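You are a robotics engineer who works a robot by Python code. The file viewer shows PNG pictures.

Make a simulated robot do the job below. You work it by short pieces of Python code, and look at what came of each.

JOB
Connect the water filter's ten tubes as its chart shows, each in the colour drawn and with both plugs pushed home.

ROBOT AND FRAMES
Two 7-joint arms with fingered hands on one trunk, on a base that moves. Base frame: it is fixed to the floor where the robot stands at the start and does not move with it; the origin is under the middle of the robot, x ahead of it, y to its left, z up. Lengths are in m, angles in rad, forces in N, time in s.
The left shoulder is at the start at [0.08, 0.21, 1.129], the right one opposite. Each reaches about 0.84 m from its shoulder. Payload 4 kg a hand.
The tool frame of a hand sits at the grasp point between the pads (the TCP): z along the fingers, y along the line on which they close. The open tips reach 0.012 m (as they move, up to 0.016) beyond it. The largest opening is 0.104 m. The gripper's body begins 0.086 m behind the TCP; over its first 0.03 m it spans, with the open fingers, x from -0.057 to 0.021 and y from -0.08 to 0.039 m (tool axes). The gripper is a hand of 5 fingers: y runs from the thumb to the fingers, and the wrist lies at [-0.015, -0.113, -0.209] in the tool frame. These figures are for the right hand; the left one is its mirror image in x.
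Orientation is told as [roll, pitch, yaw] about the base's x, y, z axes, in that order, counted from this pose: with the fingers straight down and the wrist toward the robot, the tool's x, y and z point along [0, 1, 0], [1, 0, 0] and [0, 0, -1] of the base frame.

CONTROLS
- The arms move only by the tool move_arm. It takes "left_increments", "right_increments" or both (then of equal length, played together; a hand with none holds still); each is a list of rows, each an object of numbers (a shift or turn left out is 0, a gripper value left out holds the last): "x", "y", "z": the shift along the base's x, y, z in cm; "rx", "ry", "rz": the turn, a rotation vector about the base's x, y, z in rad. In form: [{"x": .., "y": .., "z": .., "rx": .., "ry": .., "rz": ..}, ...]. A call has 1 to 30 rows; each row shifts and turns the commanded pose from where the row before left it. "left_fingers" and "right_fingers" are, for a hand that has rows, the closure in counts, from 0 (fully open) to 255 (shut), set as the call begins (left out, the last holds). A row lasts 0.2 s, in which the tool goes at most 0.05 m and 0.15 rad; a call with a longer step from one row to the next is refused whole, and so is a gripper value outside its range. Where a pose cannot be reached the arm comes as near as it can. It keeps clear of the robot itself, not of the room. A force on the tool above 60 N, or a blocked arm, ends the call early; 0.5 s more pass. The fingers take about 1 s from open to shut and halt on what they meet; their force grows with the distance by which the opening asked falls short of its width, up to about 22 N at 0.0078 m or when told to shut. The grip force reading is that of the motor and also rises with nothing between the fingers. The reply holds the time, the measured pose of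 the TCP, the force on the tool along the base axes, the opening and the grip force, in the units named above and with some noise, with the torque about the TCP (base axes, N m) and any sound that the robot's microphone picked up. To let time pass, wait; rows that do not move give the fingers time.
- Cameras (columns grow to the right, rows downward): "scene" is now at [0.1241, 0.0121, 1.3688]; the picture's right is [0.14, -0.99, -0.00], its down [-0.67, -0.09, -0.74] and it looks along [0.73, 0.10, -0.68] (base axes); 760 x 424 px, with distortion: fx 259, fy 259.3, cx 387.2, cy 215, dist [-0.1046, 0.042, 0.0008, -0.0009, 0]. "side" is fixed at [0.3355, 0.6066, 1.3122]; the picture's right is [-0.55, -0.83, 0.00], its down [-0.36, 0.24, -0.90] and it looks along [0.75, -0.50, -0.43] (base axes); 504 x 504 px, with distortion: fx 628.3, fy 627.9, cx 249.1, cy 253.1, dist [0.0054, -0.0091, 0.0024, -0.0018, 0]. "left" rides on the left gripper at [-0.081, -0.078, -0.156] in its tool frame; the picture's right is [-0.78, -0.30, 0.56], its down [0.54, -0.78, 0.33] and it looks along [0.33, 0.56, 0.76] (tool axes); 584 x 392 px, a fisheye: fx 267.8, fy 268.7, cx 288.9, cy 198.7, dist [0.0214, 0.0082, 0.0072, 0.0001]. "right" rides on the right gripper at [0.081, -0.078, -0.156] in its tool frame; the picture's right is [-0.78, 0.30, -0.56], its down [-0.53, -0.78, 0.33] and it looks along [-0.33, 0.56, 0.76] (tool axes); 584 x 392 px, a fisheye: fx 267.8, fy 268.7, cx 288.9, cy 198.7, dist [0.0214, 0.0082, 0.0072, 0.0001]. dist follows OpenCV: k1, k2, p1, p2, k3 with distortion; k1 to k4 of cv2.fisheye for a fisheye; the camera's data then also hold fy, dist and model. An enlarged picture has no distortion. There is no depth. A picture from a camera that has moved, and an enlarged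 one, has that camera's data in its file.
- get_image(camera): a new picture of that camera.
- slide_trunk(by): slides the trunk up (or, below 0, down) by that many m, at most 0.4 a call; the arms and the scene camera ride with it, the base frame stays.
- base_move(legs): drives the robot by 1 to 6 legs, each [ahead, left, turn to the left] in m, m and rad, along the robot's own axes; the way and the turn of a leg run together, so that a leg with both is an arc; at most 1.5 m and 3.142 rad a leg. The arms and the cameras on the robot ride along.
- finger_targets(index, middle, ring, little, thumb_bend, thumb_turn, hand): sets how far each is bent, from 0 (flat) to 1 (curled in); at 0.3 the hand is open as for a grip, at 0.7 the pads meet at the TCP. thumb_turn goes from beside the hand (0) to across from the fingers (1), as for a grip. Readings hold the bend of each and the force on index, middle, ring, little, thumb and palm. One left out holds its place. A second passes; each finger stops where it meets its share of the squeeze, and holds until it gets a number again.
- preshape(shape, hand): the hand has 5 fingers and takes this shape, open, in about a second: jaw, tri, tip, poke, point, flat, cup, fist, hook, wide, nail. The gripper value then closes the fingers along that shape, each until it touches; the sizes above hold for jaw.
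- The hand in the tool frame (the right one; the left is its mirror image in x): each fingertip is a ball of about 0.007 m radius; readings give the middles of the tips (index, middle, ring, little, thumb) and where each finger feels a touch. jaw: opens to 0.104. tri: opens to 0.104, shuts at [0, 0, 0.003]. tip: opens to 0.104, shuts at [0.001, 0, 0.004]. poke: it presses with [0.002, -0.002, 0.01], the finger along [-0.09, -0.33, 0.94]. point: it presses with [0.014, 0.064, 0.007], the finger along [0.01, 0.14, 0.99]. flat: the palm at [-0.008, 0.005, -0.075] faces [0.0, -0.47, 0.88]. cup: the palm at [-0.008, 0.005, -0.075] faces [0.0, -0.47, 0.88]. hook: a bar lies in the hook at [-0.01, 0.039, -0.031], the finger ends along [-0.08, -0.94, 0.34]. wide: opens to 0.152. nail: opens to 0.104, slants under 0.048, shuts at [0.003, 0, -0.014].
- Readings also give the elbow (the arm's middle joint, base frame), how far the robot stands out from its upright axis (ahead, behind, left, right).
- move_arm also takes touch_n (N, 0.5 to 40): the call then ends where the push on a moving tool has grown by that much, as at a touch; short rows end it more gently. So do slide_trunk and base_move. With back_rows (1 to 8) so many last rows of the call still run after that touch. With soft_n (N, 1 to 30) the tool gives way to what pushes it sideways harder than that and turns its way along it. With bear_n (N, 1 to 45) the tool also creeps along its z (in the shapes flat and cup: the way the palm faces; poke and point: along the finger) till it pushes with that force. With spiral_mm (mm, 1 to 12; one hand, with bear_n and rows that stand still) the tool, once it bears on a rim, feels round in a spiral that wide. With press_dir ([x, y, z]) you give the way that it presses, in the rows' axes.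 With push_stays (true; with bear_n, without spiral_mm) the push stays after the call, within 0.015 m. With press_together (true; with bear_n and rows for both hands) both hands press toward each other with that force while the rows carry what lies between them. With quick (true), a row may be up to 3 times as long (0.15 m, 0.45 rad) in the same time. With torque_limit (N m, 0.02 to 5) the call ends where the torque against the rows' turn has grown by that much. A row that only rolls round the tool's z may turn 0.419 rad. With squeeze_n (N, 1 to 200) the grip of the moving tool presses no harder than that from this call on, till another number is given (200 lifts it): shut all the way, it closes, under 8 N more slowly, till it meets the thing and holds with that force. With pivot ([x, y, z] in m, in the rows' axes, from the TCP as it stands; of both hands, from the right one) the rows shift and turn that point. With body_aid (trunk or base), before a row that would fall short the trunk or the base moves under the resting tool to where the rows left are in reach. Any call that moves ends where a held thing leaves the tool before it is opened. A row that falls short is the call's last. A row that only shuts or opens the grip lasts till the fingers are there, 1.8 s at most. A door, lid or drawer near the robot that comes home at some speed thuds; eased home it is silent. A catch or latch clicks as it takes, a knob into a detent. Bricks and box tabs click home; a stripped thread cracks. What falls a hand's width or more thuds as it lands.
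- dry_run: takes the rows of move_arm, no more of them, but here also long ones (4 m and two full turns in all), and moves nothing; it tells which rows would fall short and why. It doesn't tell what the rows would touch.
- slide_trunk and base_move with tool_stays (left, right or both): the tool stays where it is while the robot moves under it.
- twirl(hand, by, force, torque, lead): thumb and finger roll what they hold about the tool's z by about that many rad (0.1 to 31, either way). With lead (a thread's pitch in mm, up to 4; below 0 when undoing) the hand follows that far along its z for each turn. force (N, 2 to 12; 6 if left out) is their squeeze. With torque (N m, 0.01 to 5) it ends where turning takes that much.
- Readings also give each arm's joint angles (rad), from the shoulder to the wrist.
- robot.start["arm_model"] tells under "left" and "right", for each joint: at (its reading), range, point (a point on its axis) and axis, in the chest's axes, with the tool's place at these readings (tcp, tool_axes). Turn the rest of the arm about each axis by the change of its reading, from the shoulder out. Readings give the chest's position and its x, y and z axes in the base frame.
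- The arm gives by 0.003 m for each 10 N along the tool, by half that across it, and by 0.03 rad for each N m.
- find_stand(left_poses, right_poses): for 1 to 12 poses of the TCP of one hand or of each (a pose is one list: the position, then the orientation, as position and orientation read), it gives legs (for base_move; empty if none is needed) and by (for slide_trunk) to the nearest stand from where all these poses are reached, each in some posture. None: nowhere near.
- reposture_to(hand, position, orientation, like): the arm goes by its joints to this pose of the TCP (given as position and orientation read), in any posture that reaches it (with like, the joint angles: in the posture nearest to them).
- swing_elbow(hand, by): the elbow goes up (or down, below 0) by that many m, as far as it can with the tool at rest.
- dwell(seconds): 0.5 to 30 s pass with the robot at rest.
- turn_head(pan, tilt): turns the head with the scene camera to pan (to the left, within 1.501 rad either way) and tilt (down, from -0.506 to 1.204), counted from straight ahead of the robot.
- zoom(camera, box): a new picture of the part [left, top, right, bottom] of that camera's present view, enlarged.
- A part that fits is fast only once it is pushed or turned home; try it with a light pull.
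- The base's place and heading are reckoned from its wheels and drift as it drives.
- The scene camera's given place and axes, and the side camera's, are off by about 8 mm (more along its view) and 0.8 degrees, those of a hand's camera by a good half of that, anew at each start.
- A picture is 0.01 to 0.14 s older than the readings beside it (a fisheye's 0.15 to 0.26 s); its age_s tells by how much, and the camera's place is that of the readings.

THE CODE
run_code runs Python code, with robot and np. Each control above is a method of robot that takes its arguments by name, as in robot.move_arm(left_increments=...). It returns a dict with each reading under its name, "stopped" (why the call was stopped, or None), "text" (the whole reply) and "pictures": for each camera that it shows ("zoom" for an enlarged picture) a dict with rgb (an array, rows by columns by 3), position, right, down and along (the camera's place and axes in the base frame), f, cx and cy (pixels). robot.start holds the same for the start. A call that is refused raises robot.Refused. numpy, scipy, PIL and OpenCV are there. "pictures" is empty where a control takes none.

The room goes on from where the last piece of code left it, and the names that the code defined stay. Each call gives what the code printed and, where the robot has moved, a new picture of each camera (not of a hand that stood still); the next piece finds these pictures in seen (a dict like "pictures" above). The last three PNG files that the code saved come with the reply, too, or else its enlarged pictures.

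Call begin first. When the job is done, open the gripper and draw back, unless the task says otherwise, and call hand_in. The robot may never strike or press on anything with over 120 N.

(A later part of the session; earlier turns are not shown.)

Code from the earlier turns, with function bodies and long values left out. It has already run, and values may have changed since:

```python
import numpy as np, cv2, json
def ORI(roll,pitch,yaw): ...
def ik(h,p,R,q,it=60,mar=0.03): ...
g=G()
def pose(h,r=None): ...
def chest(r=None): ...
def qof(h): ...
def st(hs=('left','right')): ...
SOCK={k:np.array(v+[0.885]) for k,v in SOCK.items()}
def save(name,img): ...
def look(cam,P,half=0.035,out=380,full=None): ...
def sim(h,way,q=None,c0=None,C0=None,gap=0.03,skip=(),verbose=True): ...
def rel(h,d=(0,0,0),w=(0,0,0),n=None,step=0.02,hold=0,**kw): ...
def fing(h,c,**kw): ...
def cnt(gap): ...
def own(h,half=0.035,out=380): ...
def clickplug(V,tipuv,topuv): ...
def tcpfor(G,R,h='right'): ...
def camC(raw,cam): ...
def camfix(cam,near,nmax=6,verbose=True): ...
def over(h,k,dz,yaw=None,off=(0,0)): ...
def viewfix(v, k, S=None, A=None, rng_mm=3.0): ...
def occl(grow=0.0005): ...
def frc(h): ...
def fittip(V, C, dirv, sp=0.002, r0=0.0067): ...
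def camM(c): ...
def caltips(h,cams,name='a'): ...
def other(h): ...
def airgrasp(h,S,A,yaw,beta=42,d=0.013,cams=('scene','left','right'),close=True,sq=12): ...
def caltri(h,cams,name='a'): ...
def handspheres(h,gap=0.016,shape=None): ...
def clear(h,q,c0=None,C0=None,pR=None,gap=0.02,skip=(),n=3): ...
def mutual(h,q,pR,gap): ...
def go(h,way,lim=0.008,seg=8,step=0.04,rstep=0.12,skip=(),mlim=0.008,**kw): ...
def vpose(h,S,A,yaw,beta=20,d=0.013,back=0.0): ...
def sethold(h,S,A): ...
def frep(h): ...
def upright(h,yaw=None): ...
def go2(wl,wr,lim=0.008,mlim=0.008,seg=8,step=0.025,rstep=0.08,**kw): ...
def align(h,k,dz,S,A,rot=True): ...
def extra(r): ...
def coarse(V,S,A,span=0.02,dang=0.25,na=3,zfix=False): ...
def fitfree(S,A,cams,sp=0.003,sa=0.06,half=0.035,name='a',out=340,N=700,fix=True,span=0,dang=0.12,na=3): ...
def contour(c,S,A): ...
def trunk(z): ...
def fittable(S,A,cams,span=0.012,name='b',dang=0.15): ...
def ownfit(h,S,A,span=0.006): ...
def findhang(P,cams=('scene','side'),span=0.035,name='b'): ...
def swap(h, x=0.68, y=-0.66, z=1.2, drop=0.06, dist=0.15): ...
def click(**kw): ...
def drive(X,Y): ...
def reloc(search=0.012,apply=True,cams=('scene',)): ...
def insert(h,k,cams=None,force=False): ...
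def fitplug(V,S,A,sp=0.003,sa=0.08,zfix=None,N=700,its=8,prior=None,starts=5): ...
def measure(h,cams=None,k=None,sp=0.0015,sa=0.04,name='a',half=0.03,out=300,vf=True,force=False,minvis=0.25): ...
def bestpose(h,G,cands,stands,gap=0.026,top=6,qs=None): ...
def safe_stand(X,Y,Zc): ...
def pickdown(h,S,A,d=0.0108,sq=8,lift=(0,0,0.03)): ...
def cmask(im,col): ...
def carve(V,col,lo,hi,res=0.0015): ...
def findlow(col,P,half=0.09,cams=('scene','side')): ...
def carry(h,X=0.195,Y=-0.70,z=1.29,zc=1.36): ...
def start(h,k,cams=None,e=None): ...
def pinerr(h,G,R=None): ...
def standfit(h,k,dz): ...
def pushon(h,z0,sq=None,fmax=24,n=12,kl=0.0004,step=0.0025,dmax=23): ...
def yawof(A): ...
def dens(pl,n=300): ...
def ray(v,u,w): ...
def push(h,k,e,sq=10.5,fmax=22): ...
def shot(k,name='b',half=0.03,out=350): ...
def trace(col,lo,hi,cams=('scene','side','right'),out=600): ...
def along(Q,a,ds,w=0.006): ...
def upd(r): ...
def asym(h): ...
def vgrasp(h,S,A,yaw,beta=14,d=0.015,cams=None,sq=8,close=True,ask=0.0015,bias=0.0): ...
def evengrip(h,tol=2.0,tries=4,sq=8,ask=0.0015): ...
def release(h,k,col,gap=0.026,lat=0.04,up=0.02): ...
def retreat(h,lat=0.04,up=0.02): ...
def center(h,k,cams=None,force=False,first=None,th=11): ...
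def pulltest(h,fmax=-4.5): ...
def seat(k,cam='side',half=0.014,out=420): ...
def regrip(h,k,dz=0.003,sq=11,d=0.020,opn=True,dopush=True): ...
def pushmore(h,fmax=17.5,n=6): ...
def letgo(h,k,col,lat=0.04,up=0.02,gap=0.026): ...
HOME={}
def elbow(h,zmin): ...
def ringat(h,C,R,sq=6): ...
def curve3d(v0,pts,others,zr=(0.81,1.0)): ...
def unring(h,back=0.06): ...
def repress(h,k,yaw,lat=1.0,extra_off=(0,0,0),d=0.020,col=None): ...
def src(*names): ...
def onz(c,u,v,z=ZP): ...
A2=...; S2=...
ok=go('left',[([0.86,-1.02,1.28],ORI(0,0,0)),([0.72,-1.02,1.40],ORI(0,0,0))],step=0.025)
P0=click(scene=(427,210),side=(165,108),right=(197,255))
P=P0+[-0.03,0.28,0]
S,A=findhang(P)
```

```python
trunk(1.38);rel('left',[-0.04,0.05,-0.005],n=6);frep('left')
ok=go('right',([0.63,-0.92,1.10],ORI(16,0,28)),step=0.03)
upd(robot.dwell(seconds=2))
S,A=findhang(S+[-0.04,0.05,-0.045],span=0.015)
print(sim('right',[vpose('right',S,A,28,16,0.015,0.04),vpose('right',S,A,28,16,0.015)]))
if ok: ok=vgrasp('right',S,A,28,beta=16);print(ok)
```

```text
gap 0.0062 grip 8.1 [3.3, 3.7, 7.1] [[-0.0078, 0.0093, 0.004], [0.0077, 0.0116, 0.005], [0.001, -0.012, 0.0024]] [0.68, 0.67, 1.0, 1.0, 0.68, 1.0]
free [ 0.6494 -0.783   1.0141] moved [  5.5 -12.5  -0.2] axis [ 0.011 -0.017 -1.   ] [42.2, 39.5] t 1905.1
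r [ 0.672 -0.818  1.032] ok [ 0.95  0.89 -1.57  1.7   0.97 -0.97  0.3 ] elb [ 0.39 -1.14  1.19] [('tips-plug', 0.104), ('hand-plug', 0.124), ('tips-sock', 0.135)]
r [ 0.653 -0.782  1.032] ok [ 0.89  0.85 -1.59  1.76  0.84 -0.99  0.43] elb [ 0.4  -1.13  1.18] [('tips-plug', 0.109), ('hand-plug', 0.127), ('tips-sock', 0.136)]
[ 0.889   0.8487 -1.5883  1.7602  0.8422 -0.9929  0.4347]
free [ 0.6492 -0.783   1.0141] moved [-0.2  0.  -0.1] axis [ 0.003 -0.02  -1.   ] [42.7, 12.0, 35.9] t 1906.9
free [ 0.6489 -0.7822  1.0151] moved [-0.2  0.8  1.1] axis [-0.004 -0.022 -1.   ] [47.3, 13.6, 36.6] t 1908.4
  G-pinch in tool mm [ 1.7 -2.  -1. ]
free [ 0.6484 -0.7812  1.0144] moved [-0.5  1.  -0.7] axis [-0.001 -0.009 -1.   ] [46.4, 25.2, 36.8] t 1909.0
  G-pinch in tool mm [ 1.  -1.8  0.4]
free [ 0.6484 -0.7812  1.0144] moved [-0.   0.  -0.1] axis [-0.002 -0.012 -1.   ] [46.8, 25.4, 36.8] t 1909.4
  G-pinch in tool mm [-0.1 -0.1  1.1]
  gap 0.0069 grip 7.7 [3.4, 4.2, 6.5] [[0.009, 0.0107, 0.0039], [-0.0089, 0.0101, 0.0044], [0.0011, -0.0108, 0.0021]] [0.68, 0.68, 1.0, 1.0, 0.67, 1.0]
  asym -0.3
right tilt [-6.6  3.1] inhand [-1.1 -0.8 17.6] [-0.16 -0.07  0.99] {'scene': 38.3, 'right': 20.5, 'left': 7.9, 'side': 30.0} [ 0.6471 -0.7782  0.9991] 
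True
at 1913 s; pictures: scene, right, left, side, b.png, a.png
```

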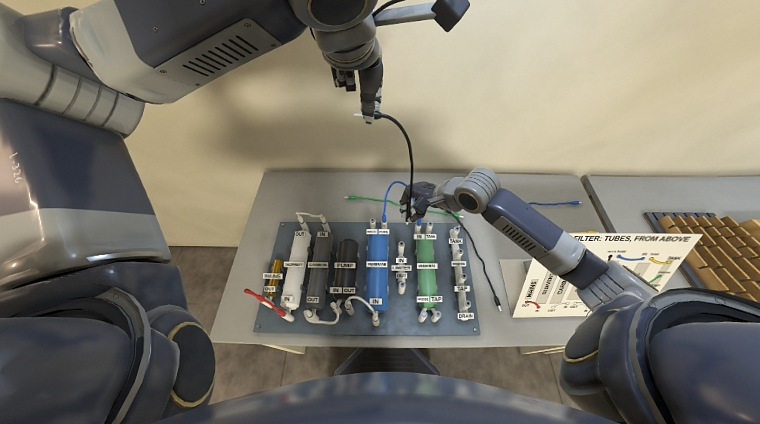

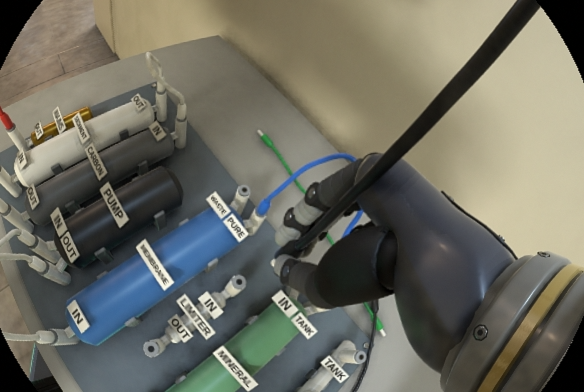

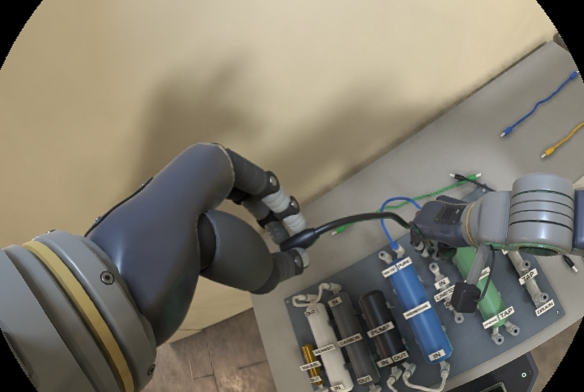

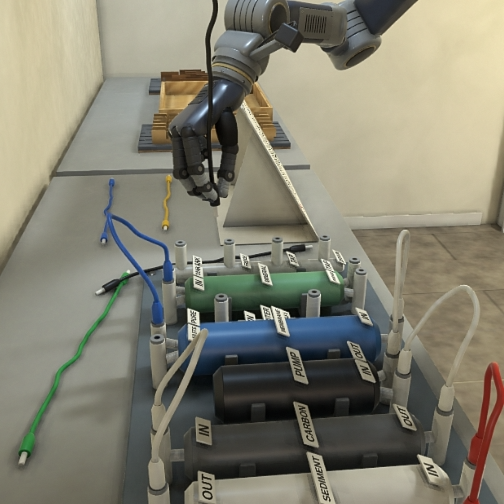

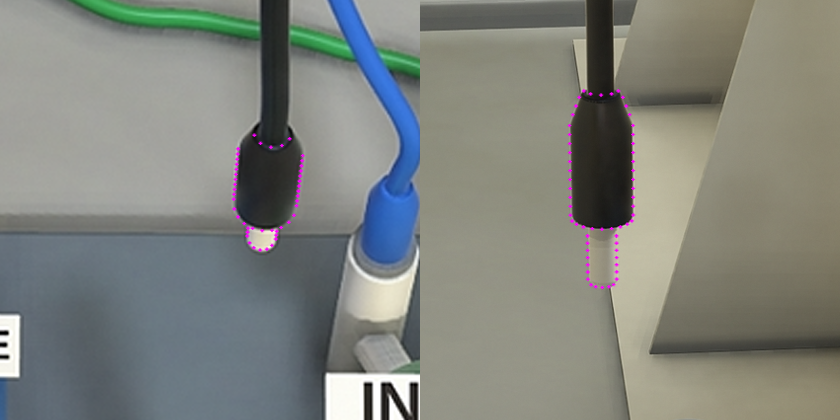

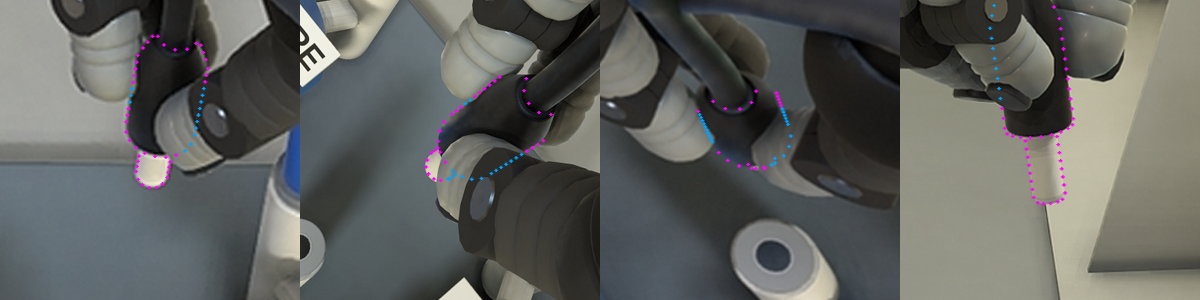

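```python
rel('left',[0.0,0.02,-0.03],n=4);trunk(1.32)
pl=pose('left')[0]
ok=go2((pl+[0.0,0.01,-0.035],ORI(0,0,0)),over('right','limI',0.025,28),step=0.012,lim=0.004)
frep('left');frep('right')
if ok: ok=insert('right','limI');print(ok)
if ok: pushmore('right',fmax=16.5)
shot('limI')
```

```text
gap 0.0087 grip 8.6 [3.4, 3.7, 7.0] [[-0.0088, 0.0104, 0.0031], [0.0084, 0.0098, 0.0021], [-0.0001, -0.0122, 0.0028]] [0.68, 0.68, 1.0, 1.0, 0.67, 1.0]
  gap 0.0068 grip 8.4 [3.3, 4.6, 6.7] [[0.009, 0.0107, 0.0039], [-0.0089, 0.0101, 0.0044], [0.0007, -0.0099, 0.002]] [0.68, 0.68, 1.0, 1.0, 0.67, 1.0]
right tilt [-0.1 -1.2] inhand [-0.7  0.3 15.7] [-0.17 -0.08  0.98] {'scene': 5.4, 'right': 15.8, 'left': 3.1, 'side': 43.3} ('tip-hole mm', array([ 0.2, -1.3, 11.7]))  scNone ri[-0.1  0.2] leNone si[0.1 0. ]
right tilt [0.1 1.4] inhand [-1.1 -0.  15.7] [-0.16 -0.07  0.99] {'scene': 15.3, 'right': 22.4, 'left': 4.0, 'side': 45.4} ('tip-hole mm', array([0.3, 0.8, 2.5]))  scNone ri[-0.7  0.4] leNone si[ 0.1 -0.1]
  in 6.2 [ 0.1 -0.5  3.6]
  gap 0.0066 grip 10.0 [3.7, 5.1, 8.3] [[0.0091, 0.0088, 0.0039], [-0.0095, 0.0091, 0.0034], [0.0005, -0.0101, 0.0023]] [0.69, 0.69, 1.0, 1.0, 0.68, 1.0]
  >> heard: snap
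  push 8.6:3.8(1,-1) 11.2:4.9(0,-1) 13.0:8.1(1,-1) 13.4:11.2(1,-0) 16.3:12.7(1,-1) 17.7:12.9(1,-0) 21.6:10.1(0,-0) SNAP [ 0.1 -0.2 10.1]
  gap 0.0082 grip 10.6 [7.0, 7.8, 10.5] [[0.0081, 0.0086, 0.0029], [-0.0095, 0.0091, 0.0034], [-0.0011, -0.0099, 0.0013]] [0.7, 0.69, 1.0, 1.0, 0.67, 1.0]
True
  >> heard: thud
STOP stopped in row 3 (left hand): the held thing left the tool; the commanded pose is now the measured one
  more -5.8:10.7 -5.9:7.2 -5.9:9.2 -6.4:12.0 -7.7:14.5 -9.1:18.1
  gap 0.0083 grip 10.1 [6.4, 13.2, 12.3] [[0.0081, 0.0086, 0.0029], [-0.0098, 0.009, 0.002], [0.0003, -0.0101, 0.002]] [0.7, 0.7, 1.0, 1.0, 0.67, 1.0]
at 1934 s; pictures: scene, right, left, side, a.png, b.png
```

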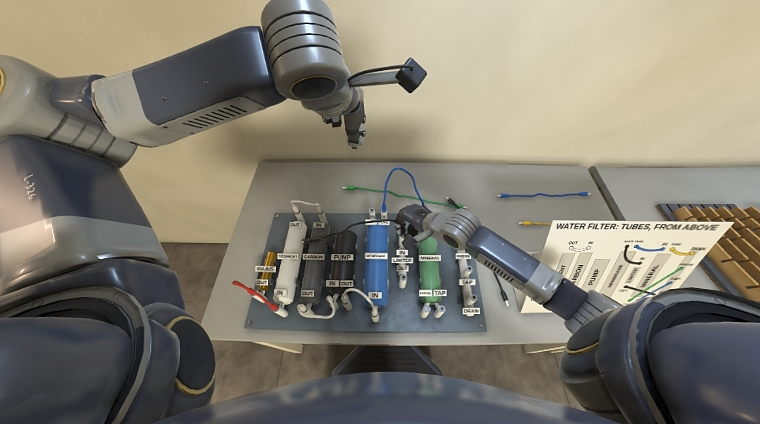

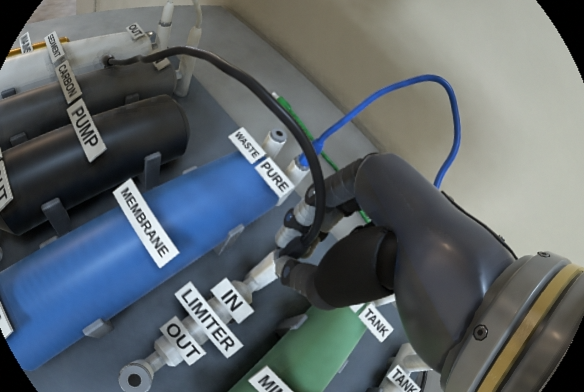

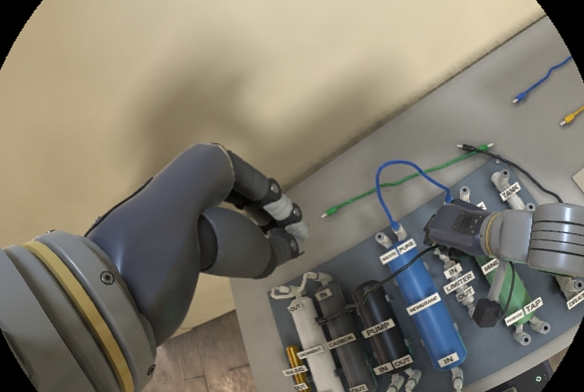

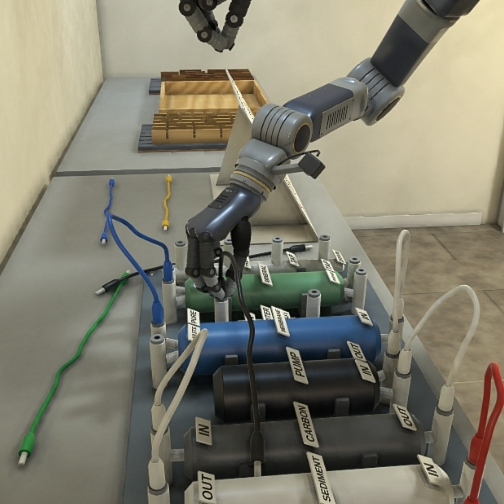

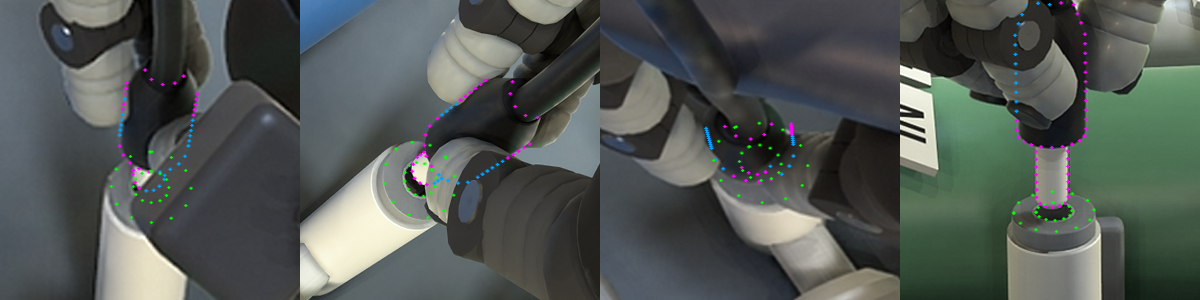

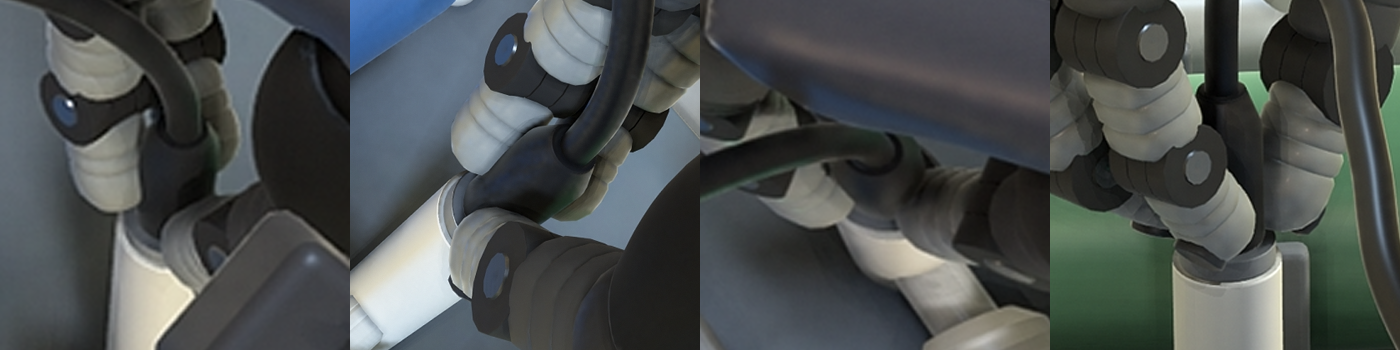

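```python
fing('left',cnt(0.028))
if frc('right')[2]>4: rel('right',[0,0,0.0005*frc('right')[2]],n=2,hold=1)
fing('right',cnt(0.024));rel('right',[0,0,0.006],n=2)
ok=regrip('right','limI',dz=0.001,sq=12,d=0.020,opn=False,dopush=False)
if ok:
    rel('right',[0,0,-0.003],n=1,hold=1);pushmore('right',fmax=16.5,n=7)
    ok=letgo('right','limI','black',lat=0.04,up=0.03);HOME['limI']=1
print(ok)
```

```text
G-pinch in tool mm [  1.9   3.3 -12. ]
  G-pinch in tool mm [0.2 0.8 1.1]
  gap 0.0057 grip 8.1 [3.0, 3.6, 6.3] [[0.0088, 0.0066, 0.0042], [-0.0092, 0.0069, 0.0026], [-0.0001, -0.0123, 0.0023]] [0.7, 0.7, 1.0, 1.0, 0.66, 1.0]
   [-0.4 -0.6 -0.1]
  more 7.9:8.1 7.5:10.9 6.9:14.0 5.0:14.3 3.8:14.2 1.2:14.4 -0.8:13.2
  gap 0.0057 grip 12.3 [6.9, 8.1, 11.7] [[0.0093, 0.0064, 0.0045], [-0.0108, 0.0078, 0.002], [-0.0007, -0.0102, 0.0022]] [0.69, 0.7, 1.0, 1.0, 0.66, 1.0]
True
at 1955 s; pictures: scene, right, left, side, a.png, c.png
```

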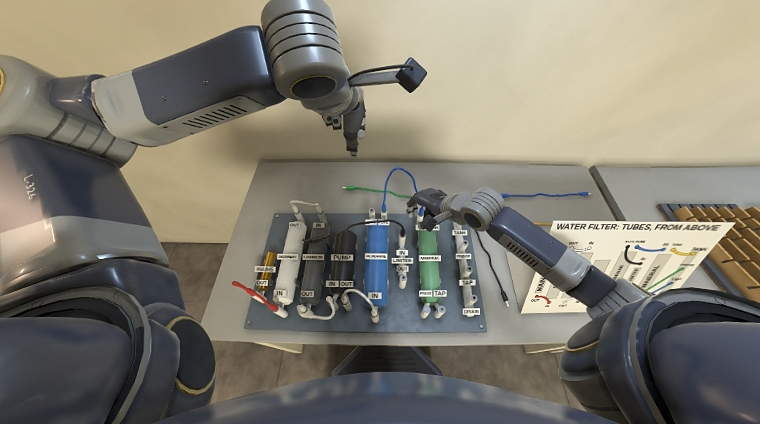

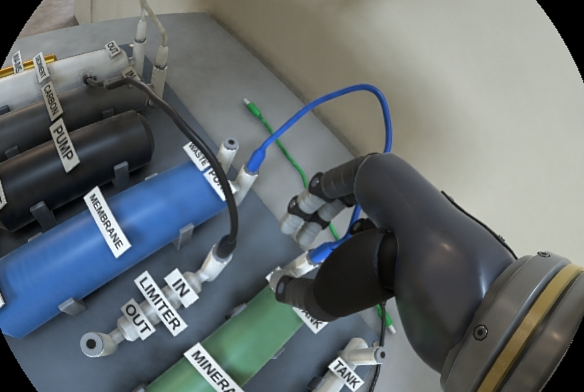

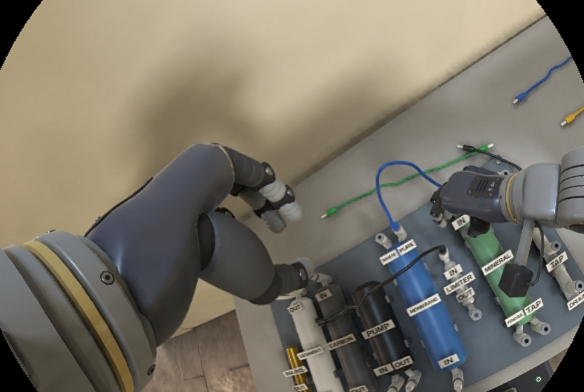

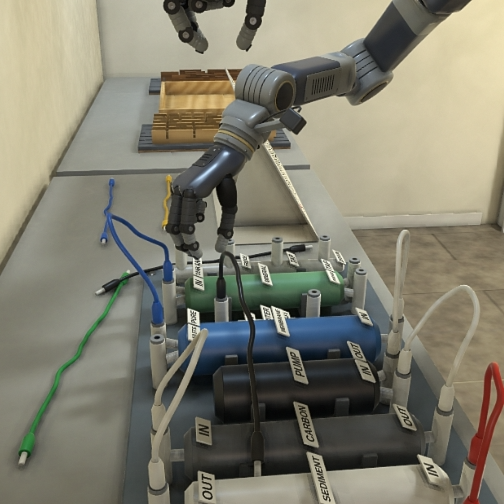

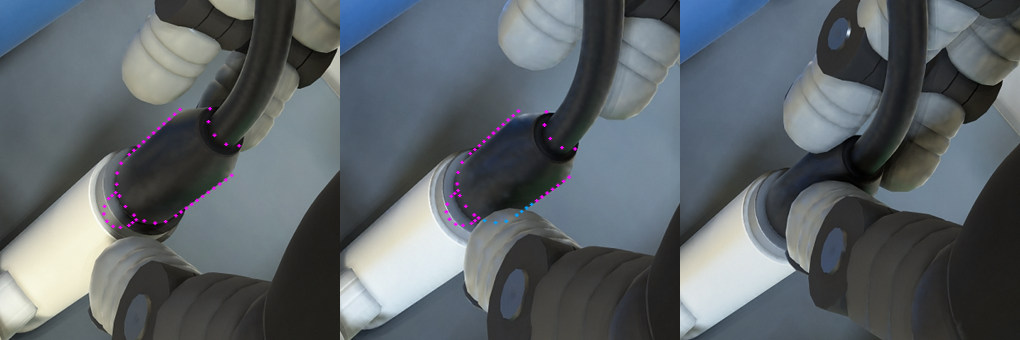

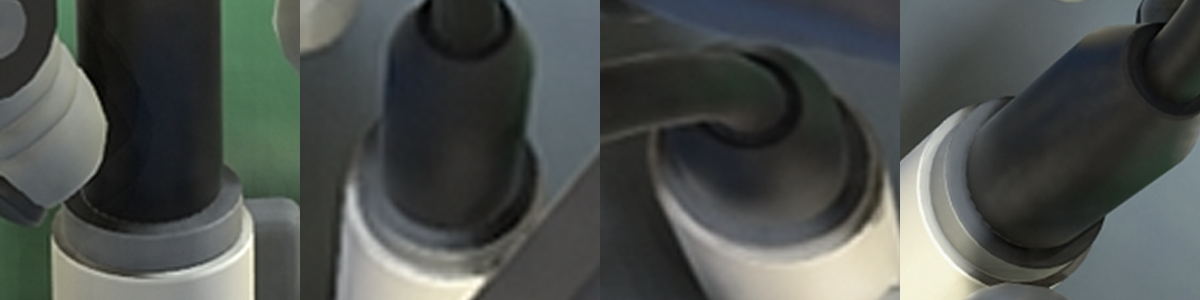

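```python
ok=go('right',([0.66,-0.84,1.08],ORI(10,0,25)),step=0.02,touch_n=4)
Pm=np.array([0.63,-0.62,0.92])
V=[look(c,Pm,0.19,700) for c in ('scene','side','right')]
save('a',V[0]['rgb']);save('b',V[1]['rgb']);save('c',V[2]['rgb'])
```

```text
at 1962 s; pictures: scene, right, side, a.png, b.png, c.png
```

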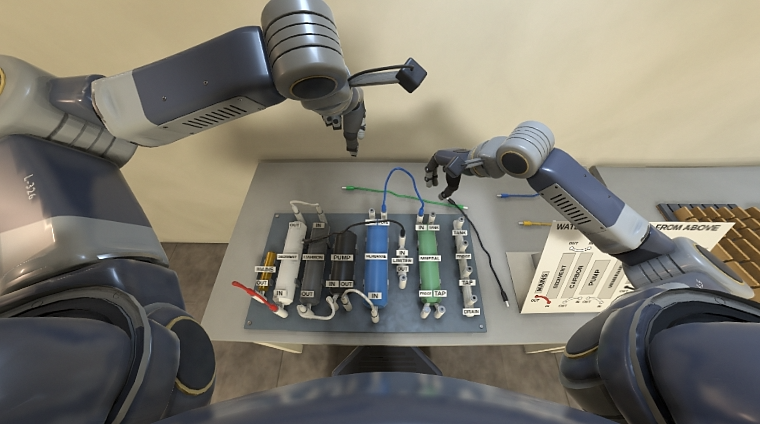

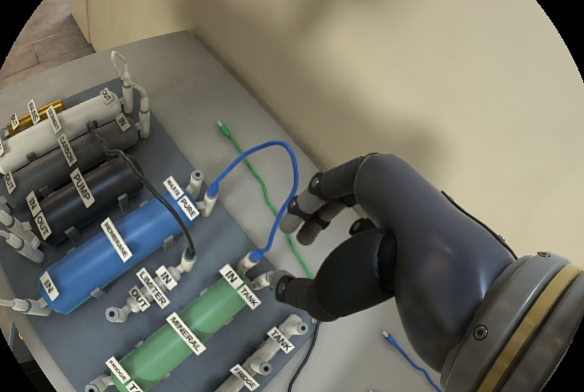

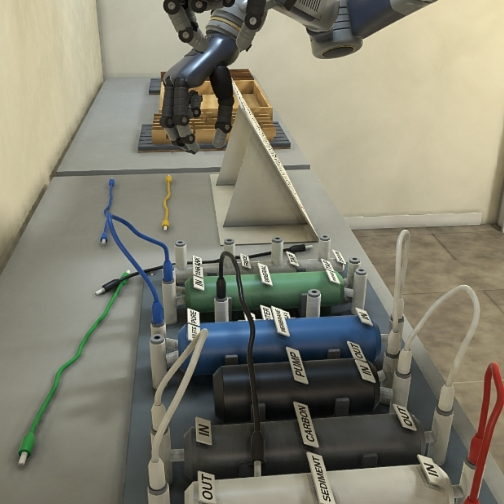

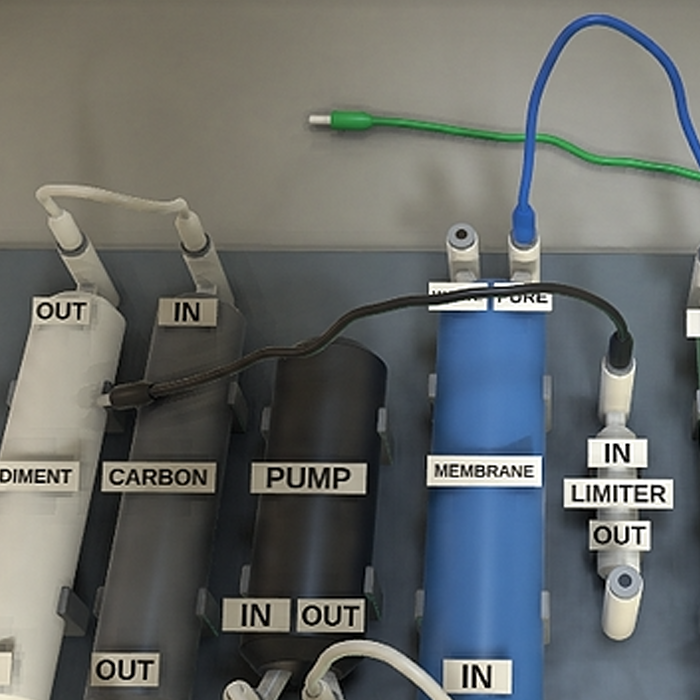

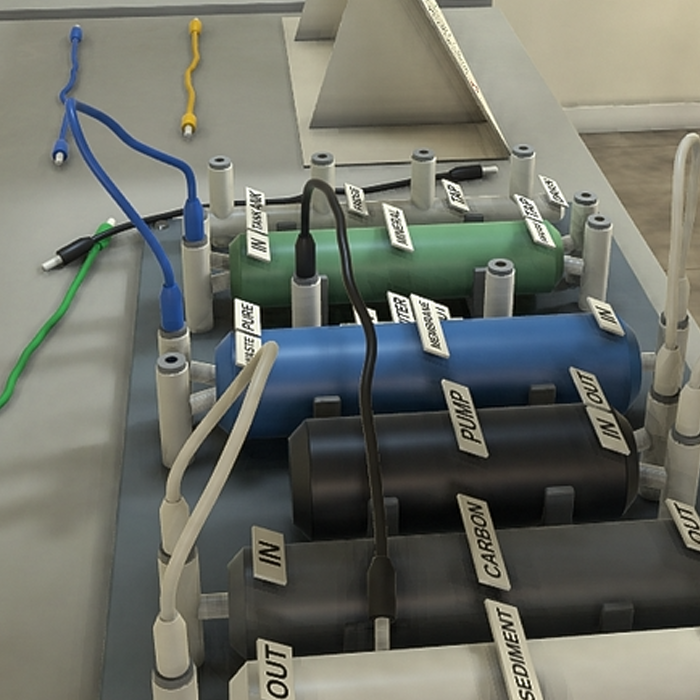

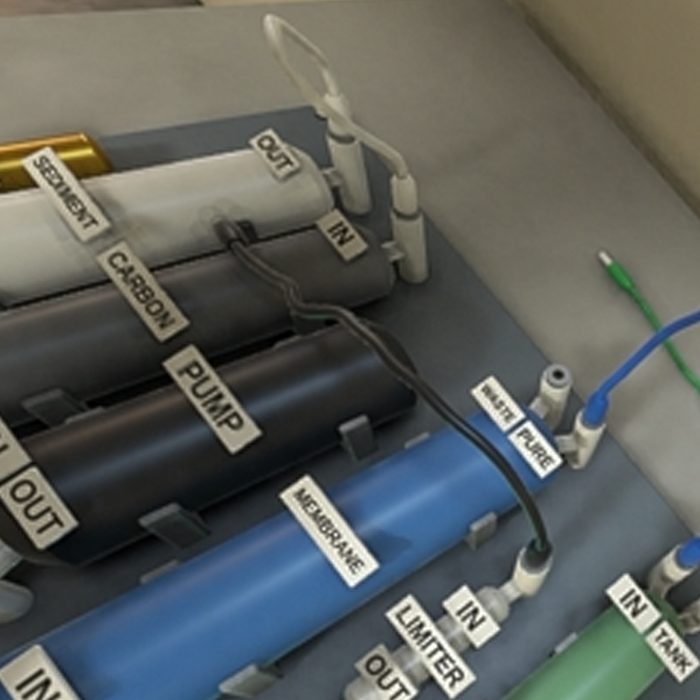

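```python
side=[(305,235),(306,200),(312,185),(322,185),(335,205),(345,250),(355,295),(370,345),(367,390),(368,420),(373,470),(379,520),(381,560),(382,615),(382,645)]
rt=[(543,545),(530,505),(505,470),(470,435),(440,405),(400,375),(365,335),(340,315),(300,308),(288,283),(260,270),(240,250),(225,225)]
C=curve3d(V[0],[(610,310),(580,293),(545,288),(500,289),(450,296),(400,302),(360,313),(330,335),(300,350),(265,355),(230,370),(190,380),(150,392),(112,398),(100,401)],[(V[1],side),(V[2],rt)],zr=(0.85,1.05))
print(np.cumsum(np.r_[0,np.linalg.norm(np.diff(np.vstack([SOCK['limI']+[0,0,0.026],C]),axis=0),axis=1)]).round(3))
```

```text
(610, 310) [ 0.6427 -0.7605  0.942 ] 1.2
(580, 293) [ 0.6421 -0.744   0.9605] 2.2
(545, 288) [ 0.639  -0.7257  0.9705] 3.1
(500, 289) [ 0.6341 -0.7029  0.9775] 1.3
(450, 296) [ 0.6305 -0.6776  0.9765] 4.9
(400, 302) [ 0.6299 -0.6518  0.9715] 2.8
(360, 313) [ 0.6294 -0.6302  0.961 ] 1.3
(330, 335) [ 0.6242 -0.6133  0.947 ] 3.0
(300, 350) [ 0.6215 -0.5961  0.9355] 1.3
(265, 355) [ 0.6265 -0.5743  0.9205] 1.1
(230, 370) [ 0.6265 -0.5519  0.903 ] 4.4
(190, 380) [ 0.6257 -0.5276  0.8925] 3.3
(150, 392) [ 0.6272 -0.5005  0.8745] 0.7
(112, 398) [ 0.63   -0.4746  0.861 ] 1.0
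(100, 401) [ 0.6298 -0.4667  0.8575] 5.0
[0.    0.033 0.057 0.078 0.103 0.128 0.155 0.179 0.201 0.222 0.249 0.277 0.304 0.336 0.366 0.374]
at 1962 s; pictures: none, as the robot has not moved
```

```python
ok=go('left',([0.66,-0.45,1.20],ORI(-15,0,-20)))
Cc=np.array([0.628,-0.624,0.957]);R=ORI(-12,0,3)
sim('right',[(Cc+[0,-0.02,0.10],R),(Cc+R[:,2]*0.02,R)])
if ok: ok=go('right',(Cc+[0,-0.01,0.10],R),step=0.03)
if ok: ok=ringat('right',Cc,R)
print(ok)
```

```text
r [ 0.628 -0.644  1.057] ok [-0.14  1.27 -1.46  1.55  0.6  -1.83  1.4 ] elb [ 0.56 -0.92  1.23] [('arm-chart', 0.085), ('arm-fin', 0.109), ('tips-plug', 0.143)]
r [ 0.628 -0.628  0.937] ok [-0.2   1.08 -1.62  1.33  0.45 -1.59  1.5 ] elb [ 0.53 -0.9   1.18] [('tips-cart', 0.051), ('hand-cart', 0.068), ('tips-sock', 0.088)]
  gap 0.0 grip 1.8 [0.0, 0.0, 0.0] [[0.0087, 0.001, 0.0035], [-0.0077, 0.0017, 0.0049], [0.0008, -0.0072, 0.0036]] [0.7, 0.71, 0.95, 0.96, 0.7, 1.0]
True
at 1978 s; pictures: scene, right, left, side, a.png
```

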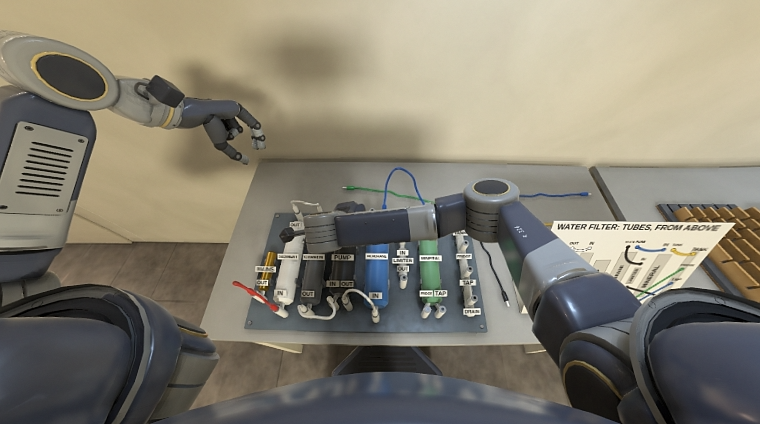

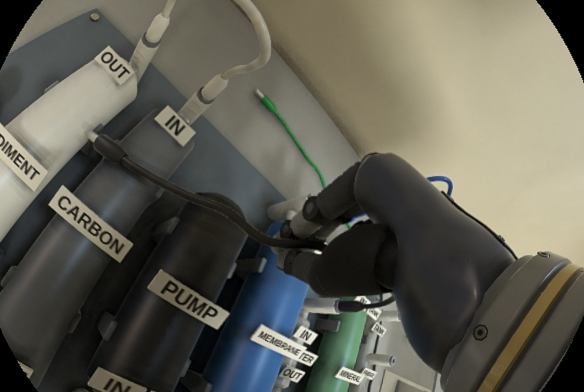

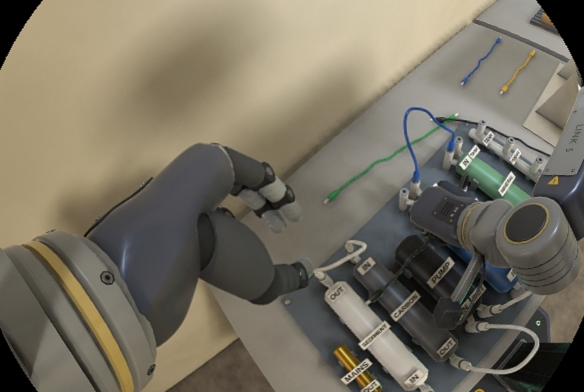

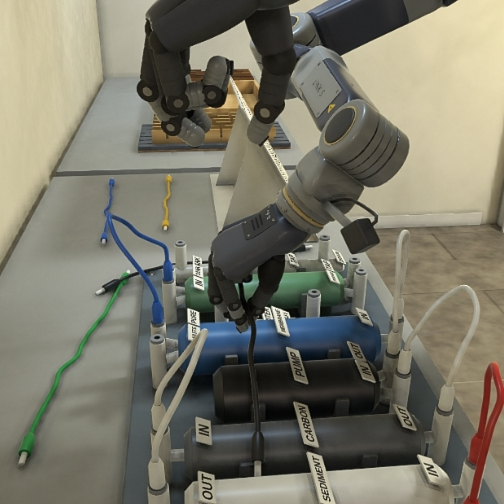

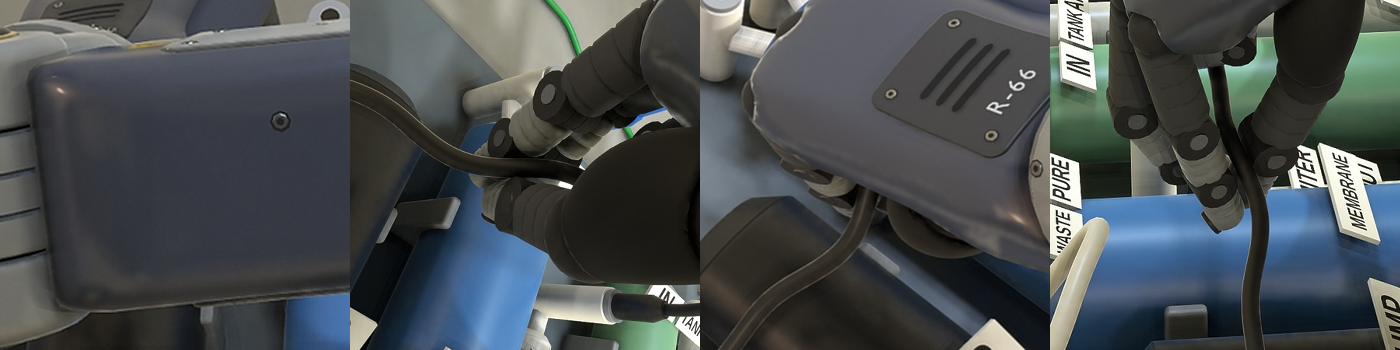

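```python
ok=go('right',[([0.632,-0.645,0.99],ORI(0,0,5)),([0.638,-0.675,1.04],ORI(15,0,8)),([0.642,-0.70,1.07],ORI(35,0,10))],step=0.012,touch_n=3.5)
frep('right');print(ok,frc('right'))
upd(robot.dwell(seconds=2))
```

```text
gap 0.0 grip 6.6 [0.1, 0.1, 0.0] [[0.0087, 0.001, 0.0035], [-0.0083, 0.0012, 0.0051], [0.0001, -0.0049, 0.0029]] [0.7, 0.71, 1.0, 1.0, 0.7, 1.0]
True [-0.2279 -0.2192 -2.1   ]
at 1990 s; pictures: scene, right, side
```

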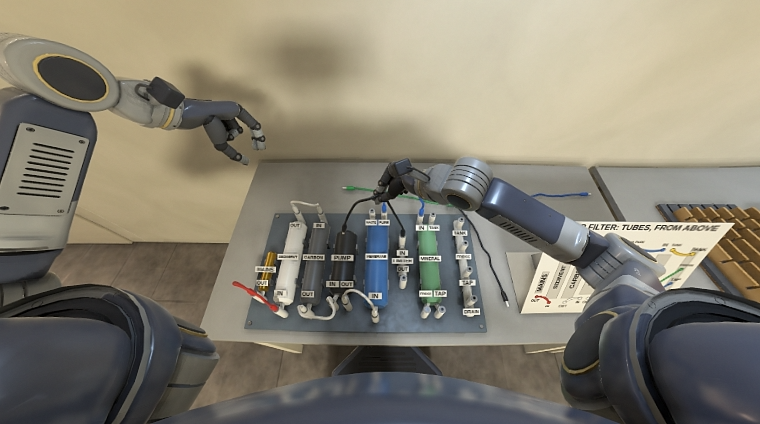

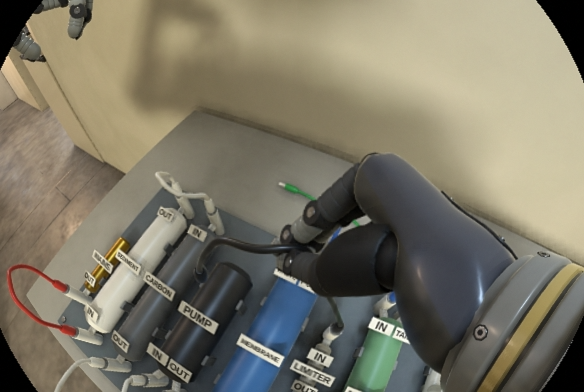

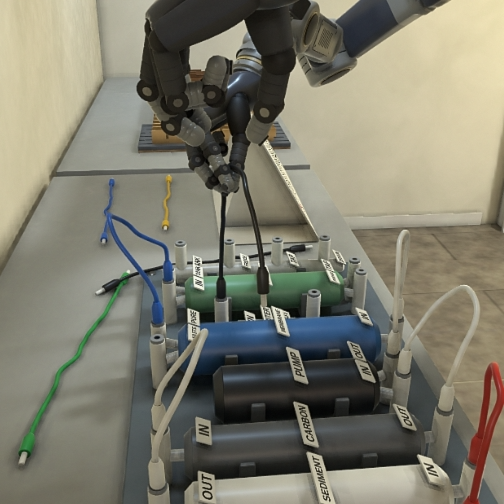

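```python
rel('right',[0,-0.004,-0.006],n=2,hold=3);print(frc('right'))
P=click(scene=(344,228),side=(264,285),right=(201,275))
ok=go('left',([0.62,-0.46,1.10],ORI(-14,0,-30)))
S,A=findhang(P,span=0.02)
```

```text
[-0.3163  0.2925 -0.32  ]
click [ 0.6079 -0.6135  0.9845] [0.0009, 0.0011, 0.0003]
free [ 0.6032 -0.6275  0.9651] moved [ -4.6 -14.  -19.4] axis [-0.274  0.246 -0.93 ] [21.4, 19.8] t 1992.1
at 1992 s; pictures: scene, right, left, side, b.png
```

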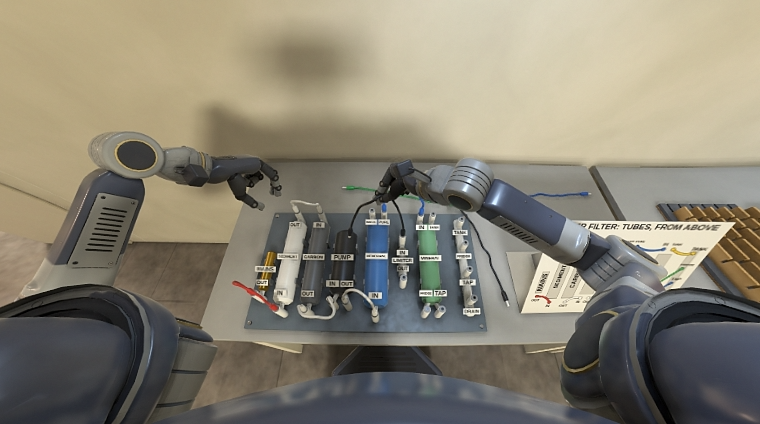

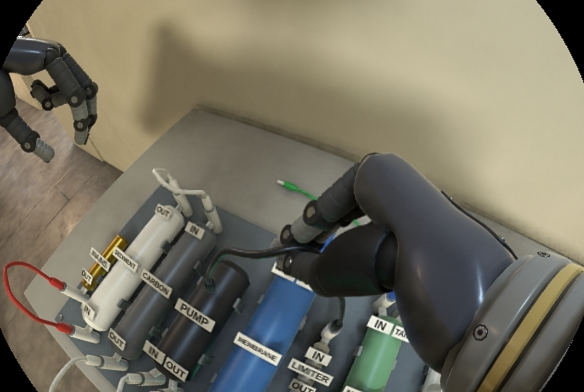

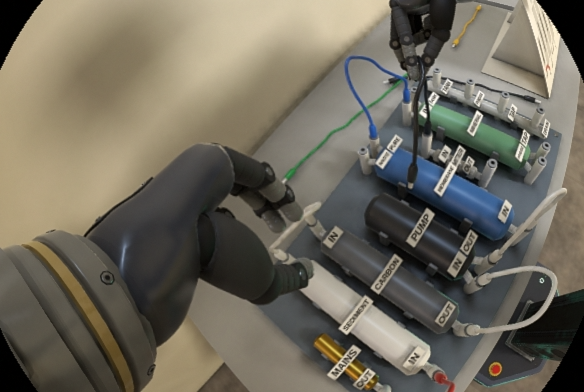

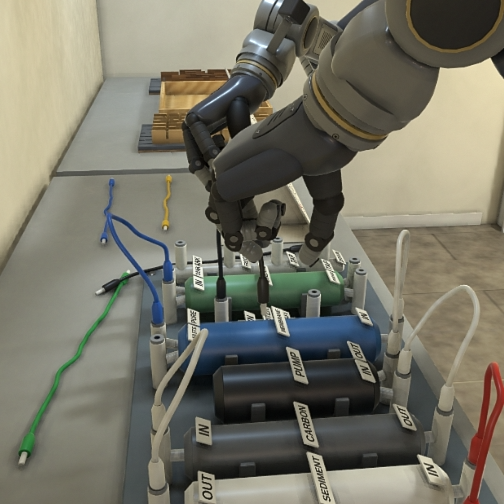

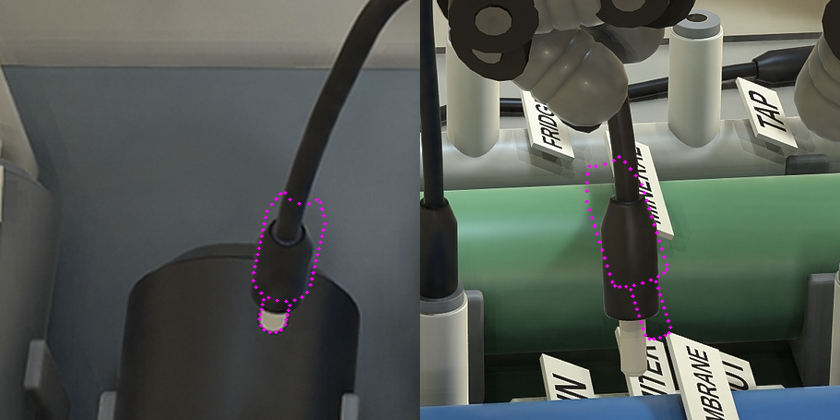

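```python
S,A=clickplug(g.V,[(272,323),(633-420,370)],[(287,232),(627-420,200)]);print(S,A)
S,A=fitfree(S,A,['scene','left','side'],0.0012,0.06,name='b',fix=False,span=0.005)
for b in (10,14):
    sim('left',[vpose('left',S,A,-30,b,0.015,0.04),vpose('left',S,A,-30,b,0.015)])
    p,R=vpose('left',S,A,-30,b,0.015);q,_=ik('left',chest()[1].T@(p-chest()[0]),chest()[1].T@R,qof('left'));print(mutual('left',q,(p,R),0.034))
```

```text
[ 0.6051 -0.6253  0.9556] [-0.0311  0.1954 -0.9802]
free [ 0.6053 -0.6256  0.9562] moved [ 0.2 -0.3  0.6] axis [-0.033  0.192 -0.981] [25.8, 10.8, 48.3] t 1992.1
l [ 0.629 -0.595  0.98 ] ok [ 1.    0.9  -1.59  1.89  0.77 -1.26  0.34] elb [ 0.38 -0.31  1.13] [('tips-cart', 0.092), ('hand-plug', 0.11), ('tips-plug', 0.112)]
l [ 0.609 -0.629  0.974] ok [ 0.93  0.85 -1.63  1.94  0.67 -1.29  0.46] elb [ 0.39 -0.32  1.12] [('tips-cart', 0.086), ('hand-cart', 0.107), ('hand-plug', 0.12)]
0.033572062639623514
l [ 0.629 -0.595  0.98 ] ok [ 1.03  0.89 -1.57  1.87  0.85 -1.23  0.3 ] elb [ 0.37 -0.31  1.13] [('tips-cart', 0.091), ('hand-plug', 0.106), ('tips-plug', 0.111)]
l [ 0.609 -0.629  0.974] ok [ 0.97  0.84 -1.61  1.92  0.74 -1.26  0.43] elb [ 0.38 -0.32  1.12] [('tips-cart', 0.085), ('hand-cart', 0.106), ('hand-plug', 0.115)]
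0.03715477310481049
at 1992 s; pictures: b.png
```

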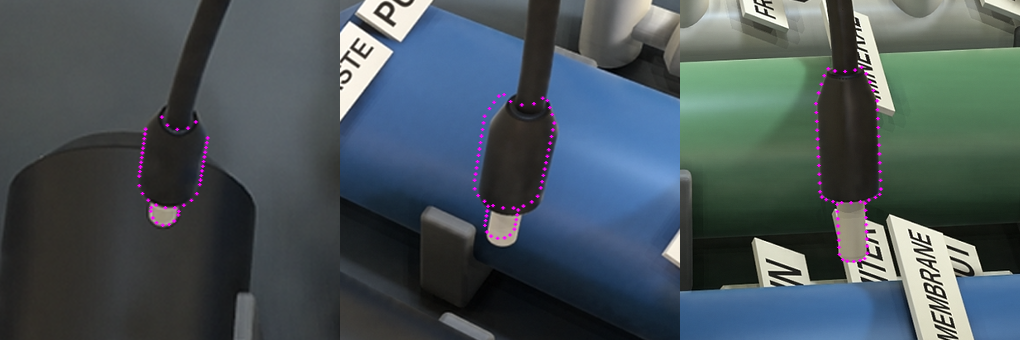

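```python
ok=vgrasp('left',S,A,-30,beta=14,d=0.016);print(ok)
```

```text
free [ 0.6055 -0.6248  0.9528] moved [ 0.2  0.8 -3.5] axis [-0.008  0.057 -0.998] [16.9, 16.8, 23.5] t 1993.6
free [ 0.6053 -0.6276  0.9552] moved [-0.2 -2.8  2.4] axis [-0.025  0.177 -0.984] [29.1, 24.0, 49.5] t 1995.0
  G-pinch in tool mm [-1.6  1.4  0.9]
free [ 0.6052 -0.6277  0.9549] moved [-0.  -0.1 -0.3] axis [-0.035  0.176 -0.984] [25.4, 18.2, 51.4] t 1995.5
  G-pinch in tool mm [ 0.1 -0.1  0.3]
  gap 0.0039 grip 6.9 [2.5, 3.4, 5.8] [[-0.0087, 0.0071, 0.0037], [0.009, 0.0069, 0.0037], [0.0003, -0.0119, 0.0034]] [0.69, 0.7, 1.0, 1.0, 0.67, 1.0]
  asym -0.6
right no holes
left tilt [-7.5  4.5] inhand [ 2.2 -3.8 16.5] [ 0.19 -0.11  0.97] {'scene': 25.5, 'left': 7.6, 'right': 17.3, 'side': 31.6} [ 0.6019 -0.6275  0.939 ] 
True
at 1998 s; pictures: scene, left, side, a.png
```

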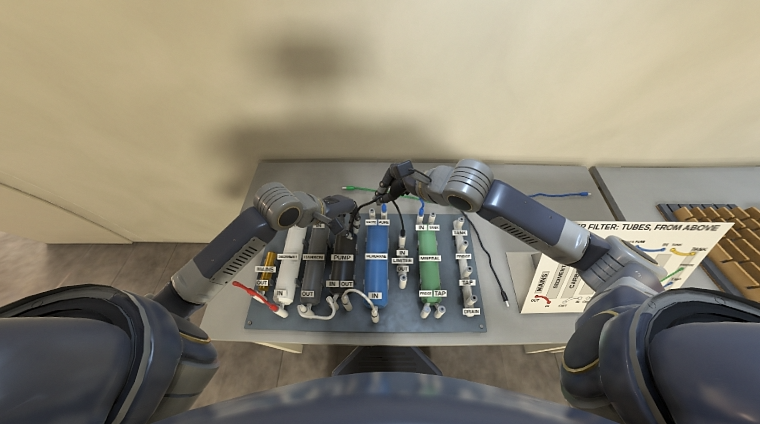

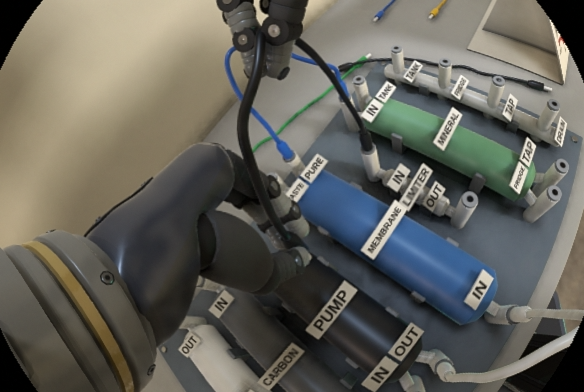

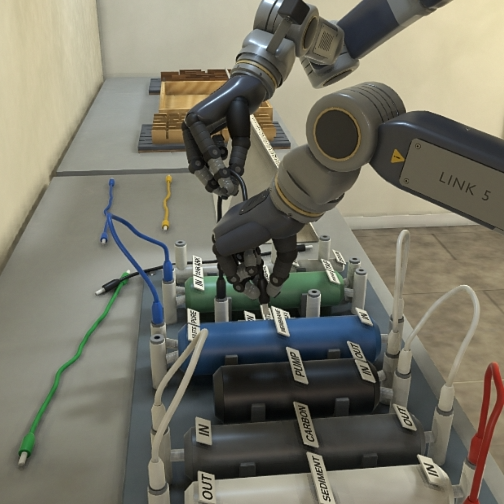

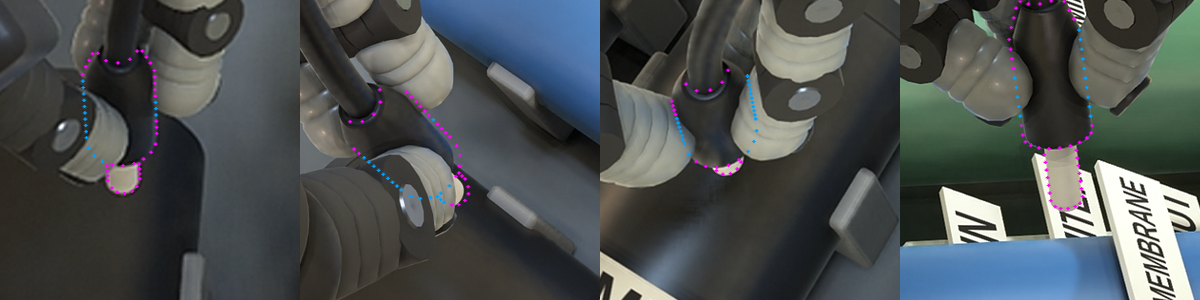

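```python
rel('right',[0,0,-0.012],n=2)
ok=unring('right');frep('left');frep('right');print(ok,frc('right'))
```

```text
gap 0.0039 grip 7.8 [4.3, 5.1, 7.5] [[-0.008, 0.0066, 0.0038], [0.009, 0.0069, 0.0037], [-0.0001, -0.012, 0.0035]] [0.7, 0.7, 1.0, 1.0, 0.66, 1.0]
  gap 0.0363 grip 0.1 [0.0, 0.0, 0.1] [[0.0079, 0.025, 0.0041], [-0.0085, 0.0253, 0.0038], [-0.0003, -0.0259, 0.0033]] [0.56, 0.56, 0.95, 0.96, 0.55, 1.0]
True [ 0.3481 -0.4988  0.1   ]
at 2004 s; pictures: scene, right, side
```

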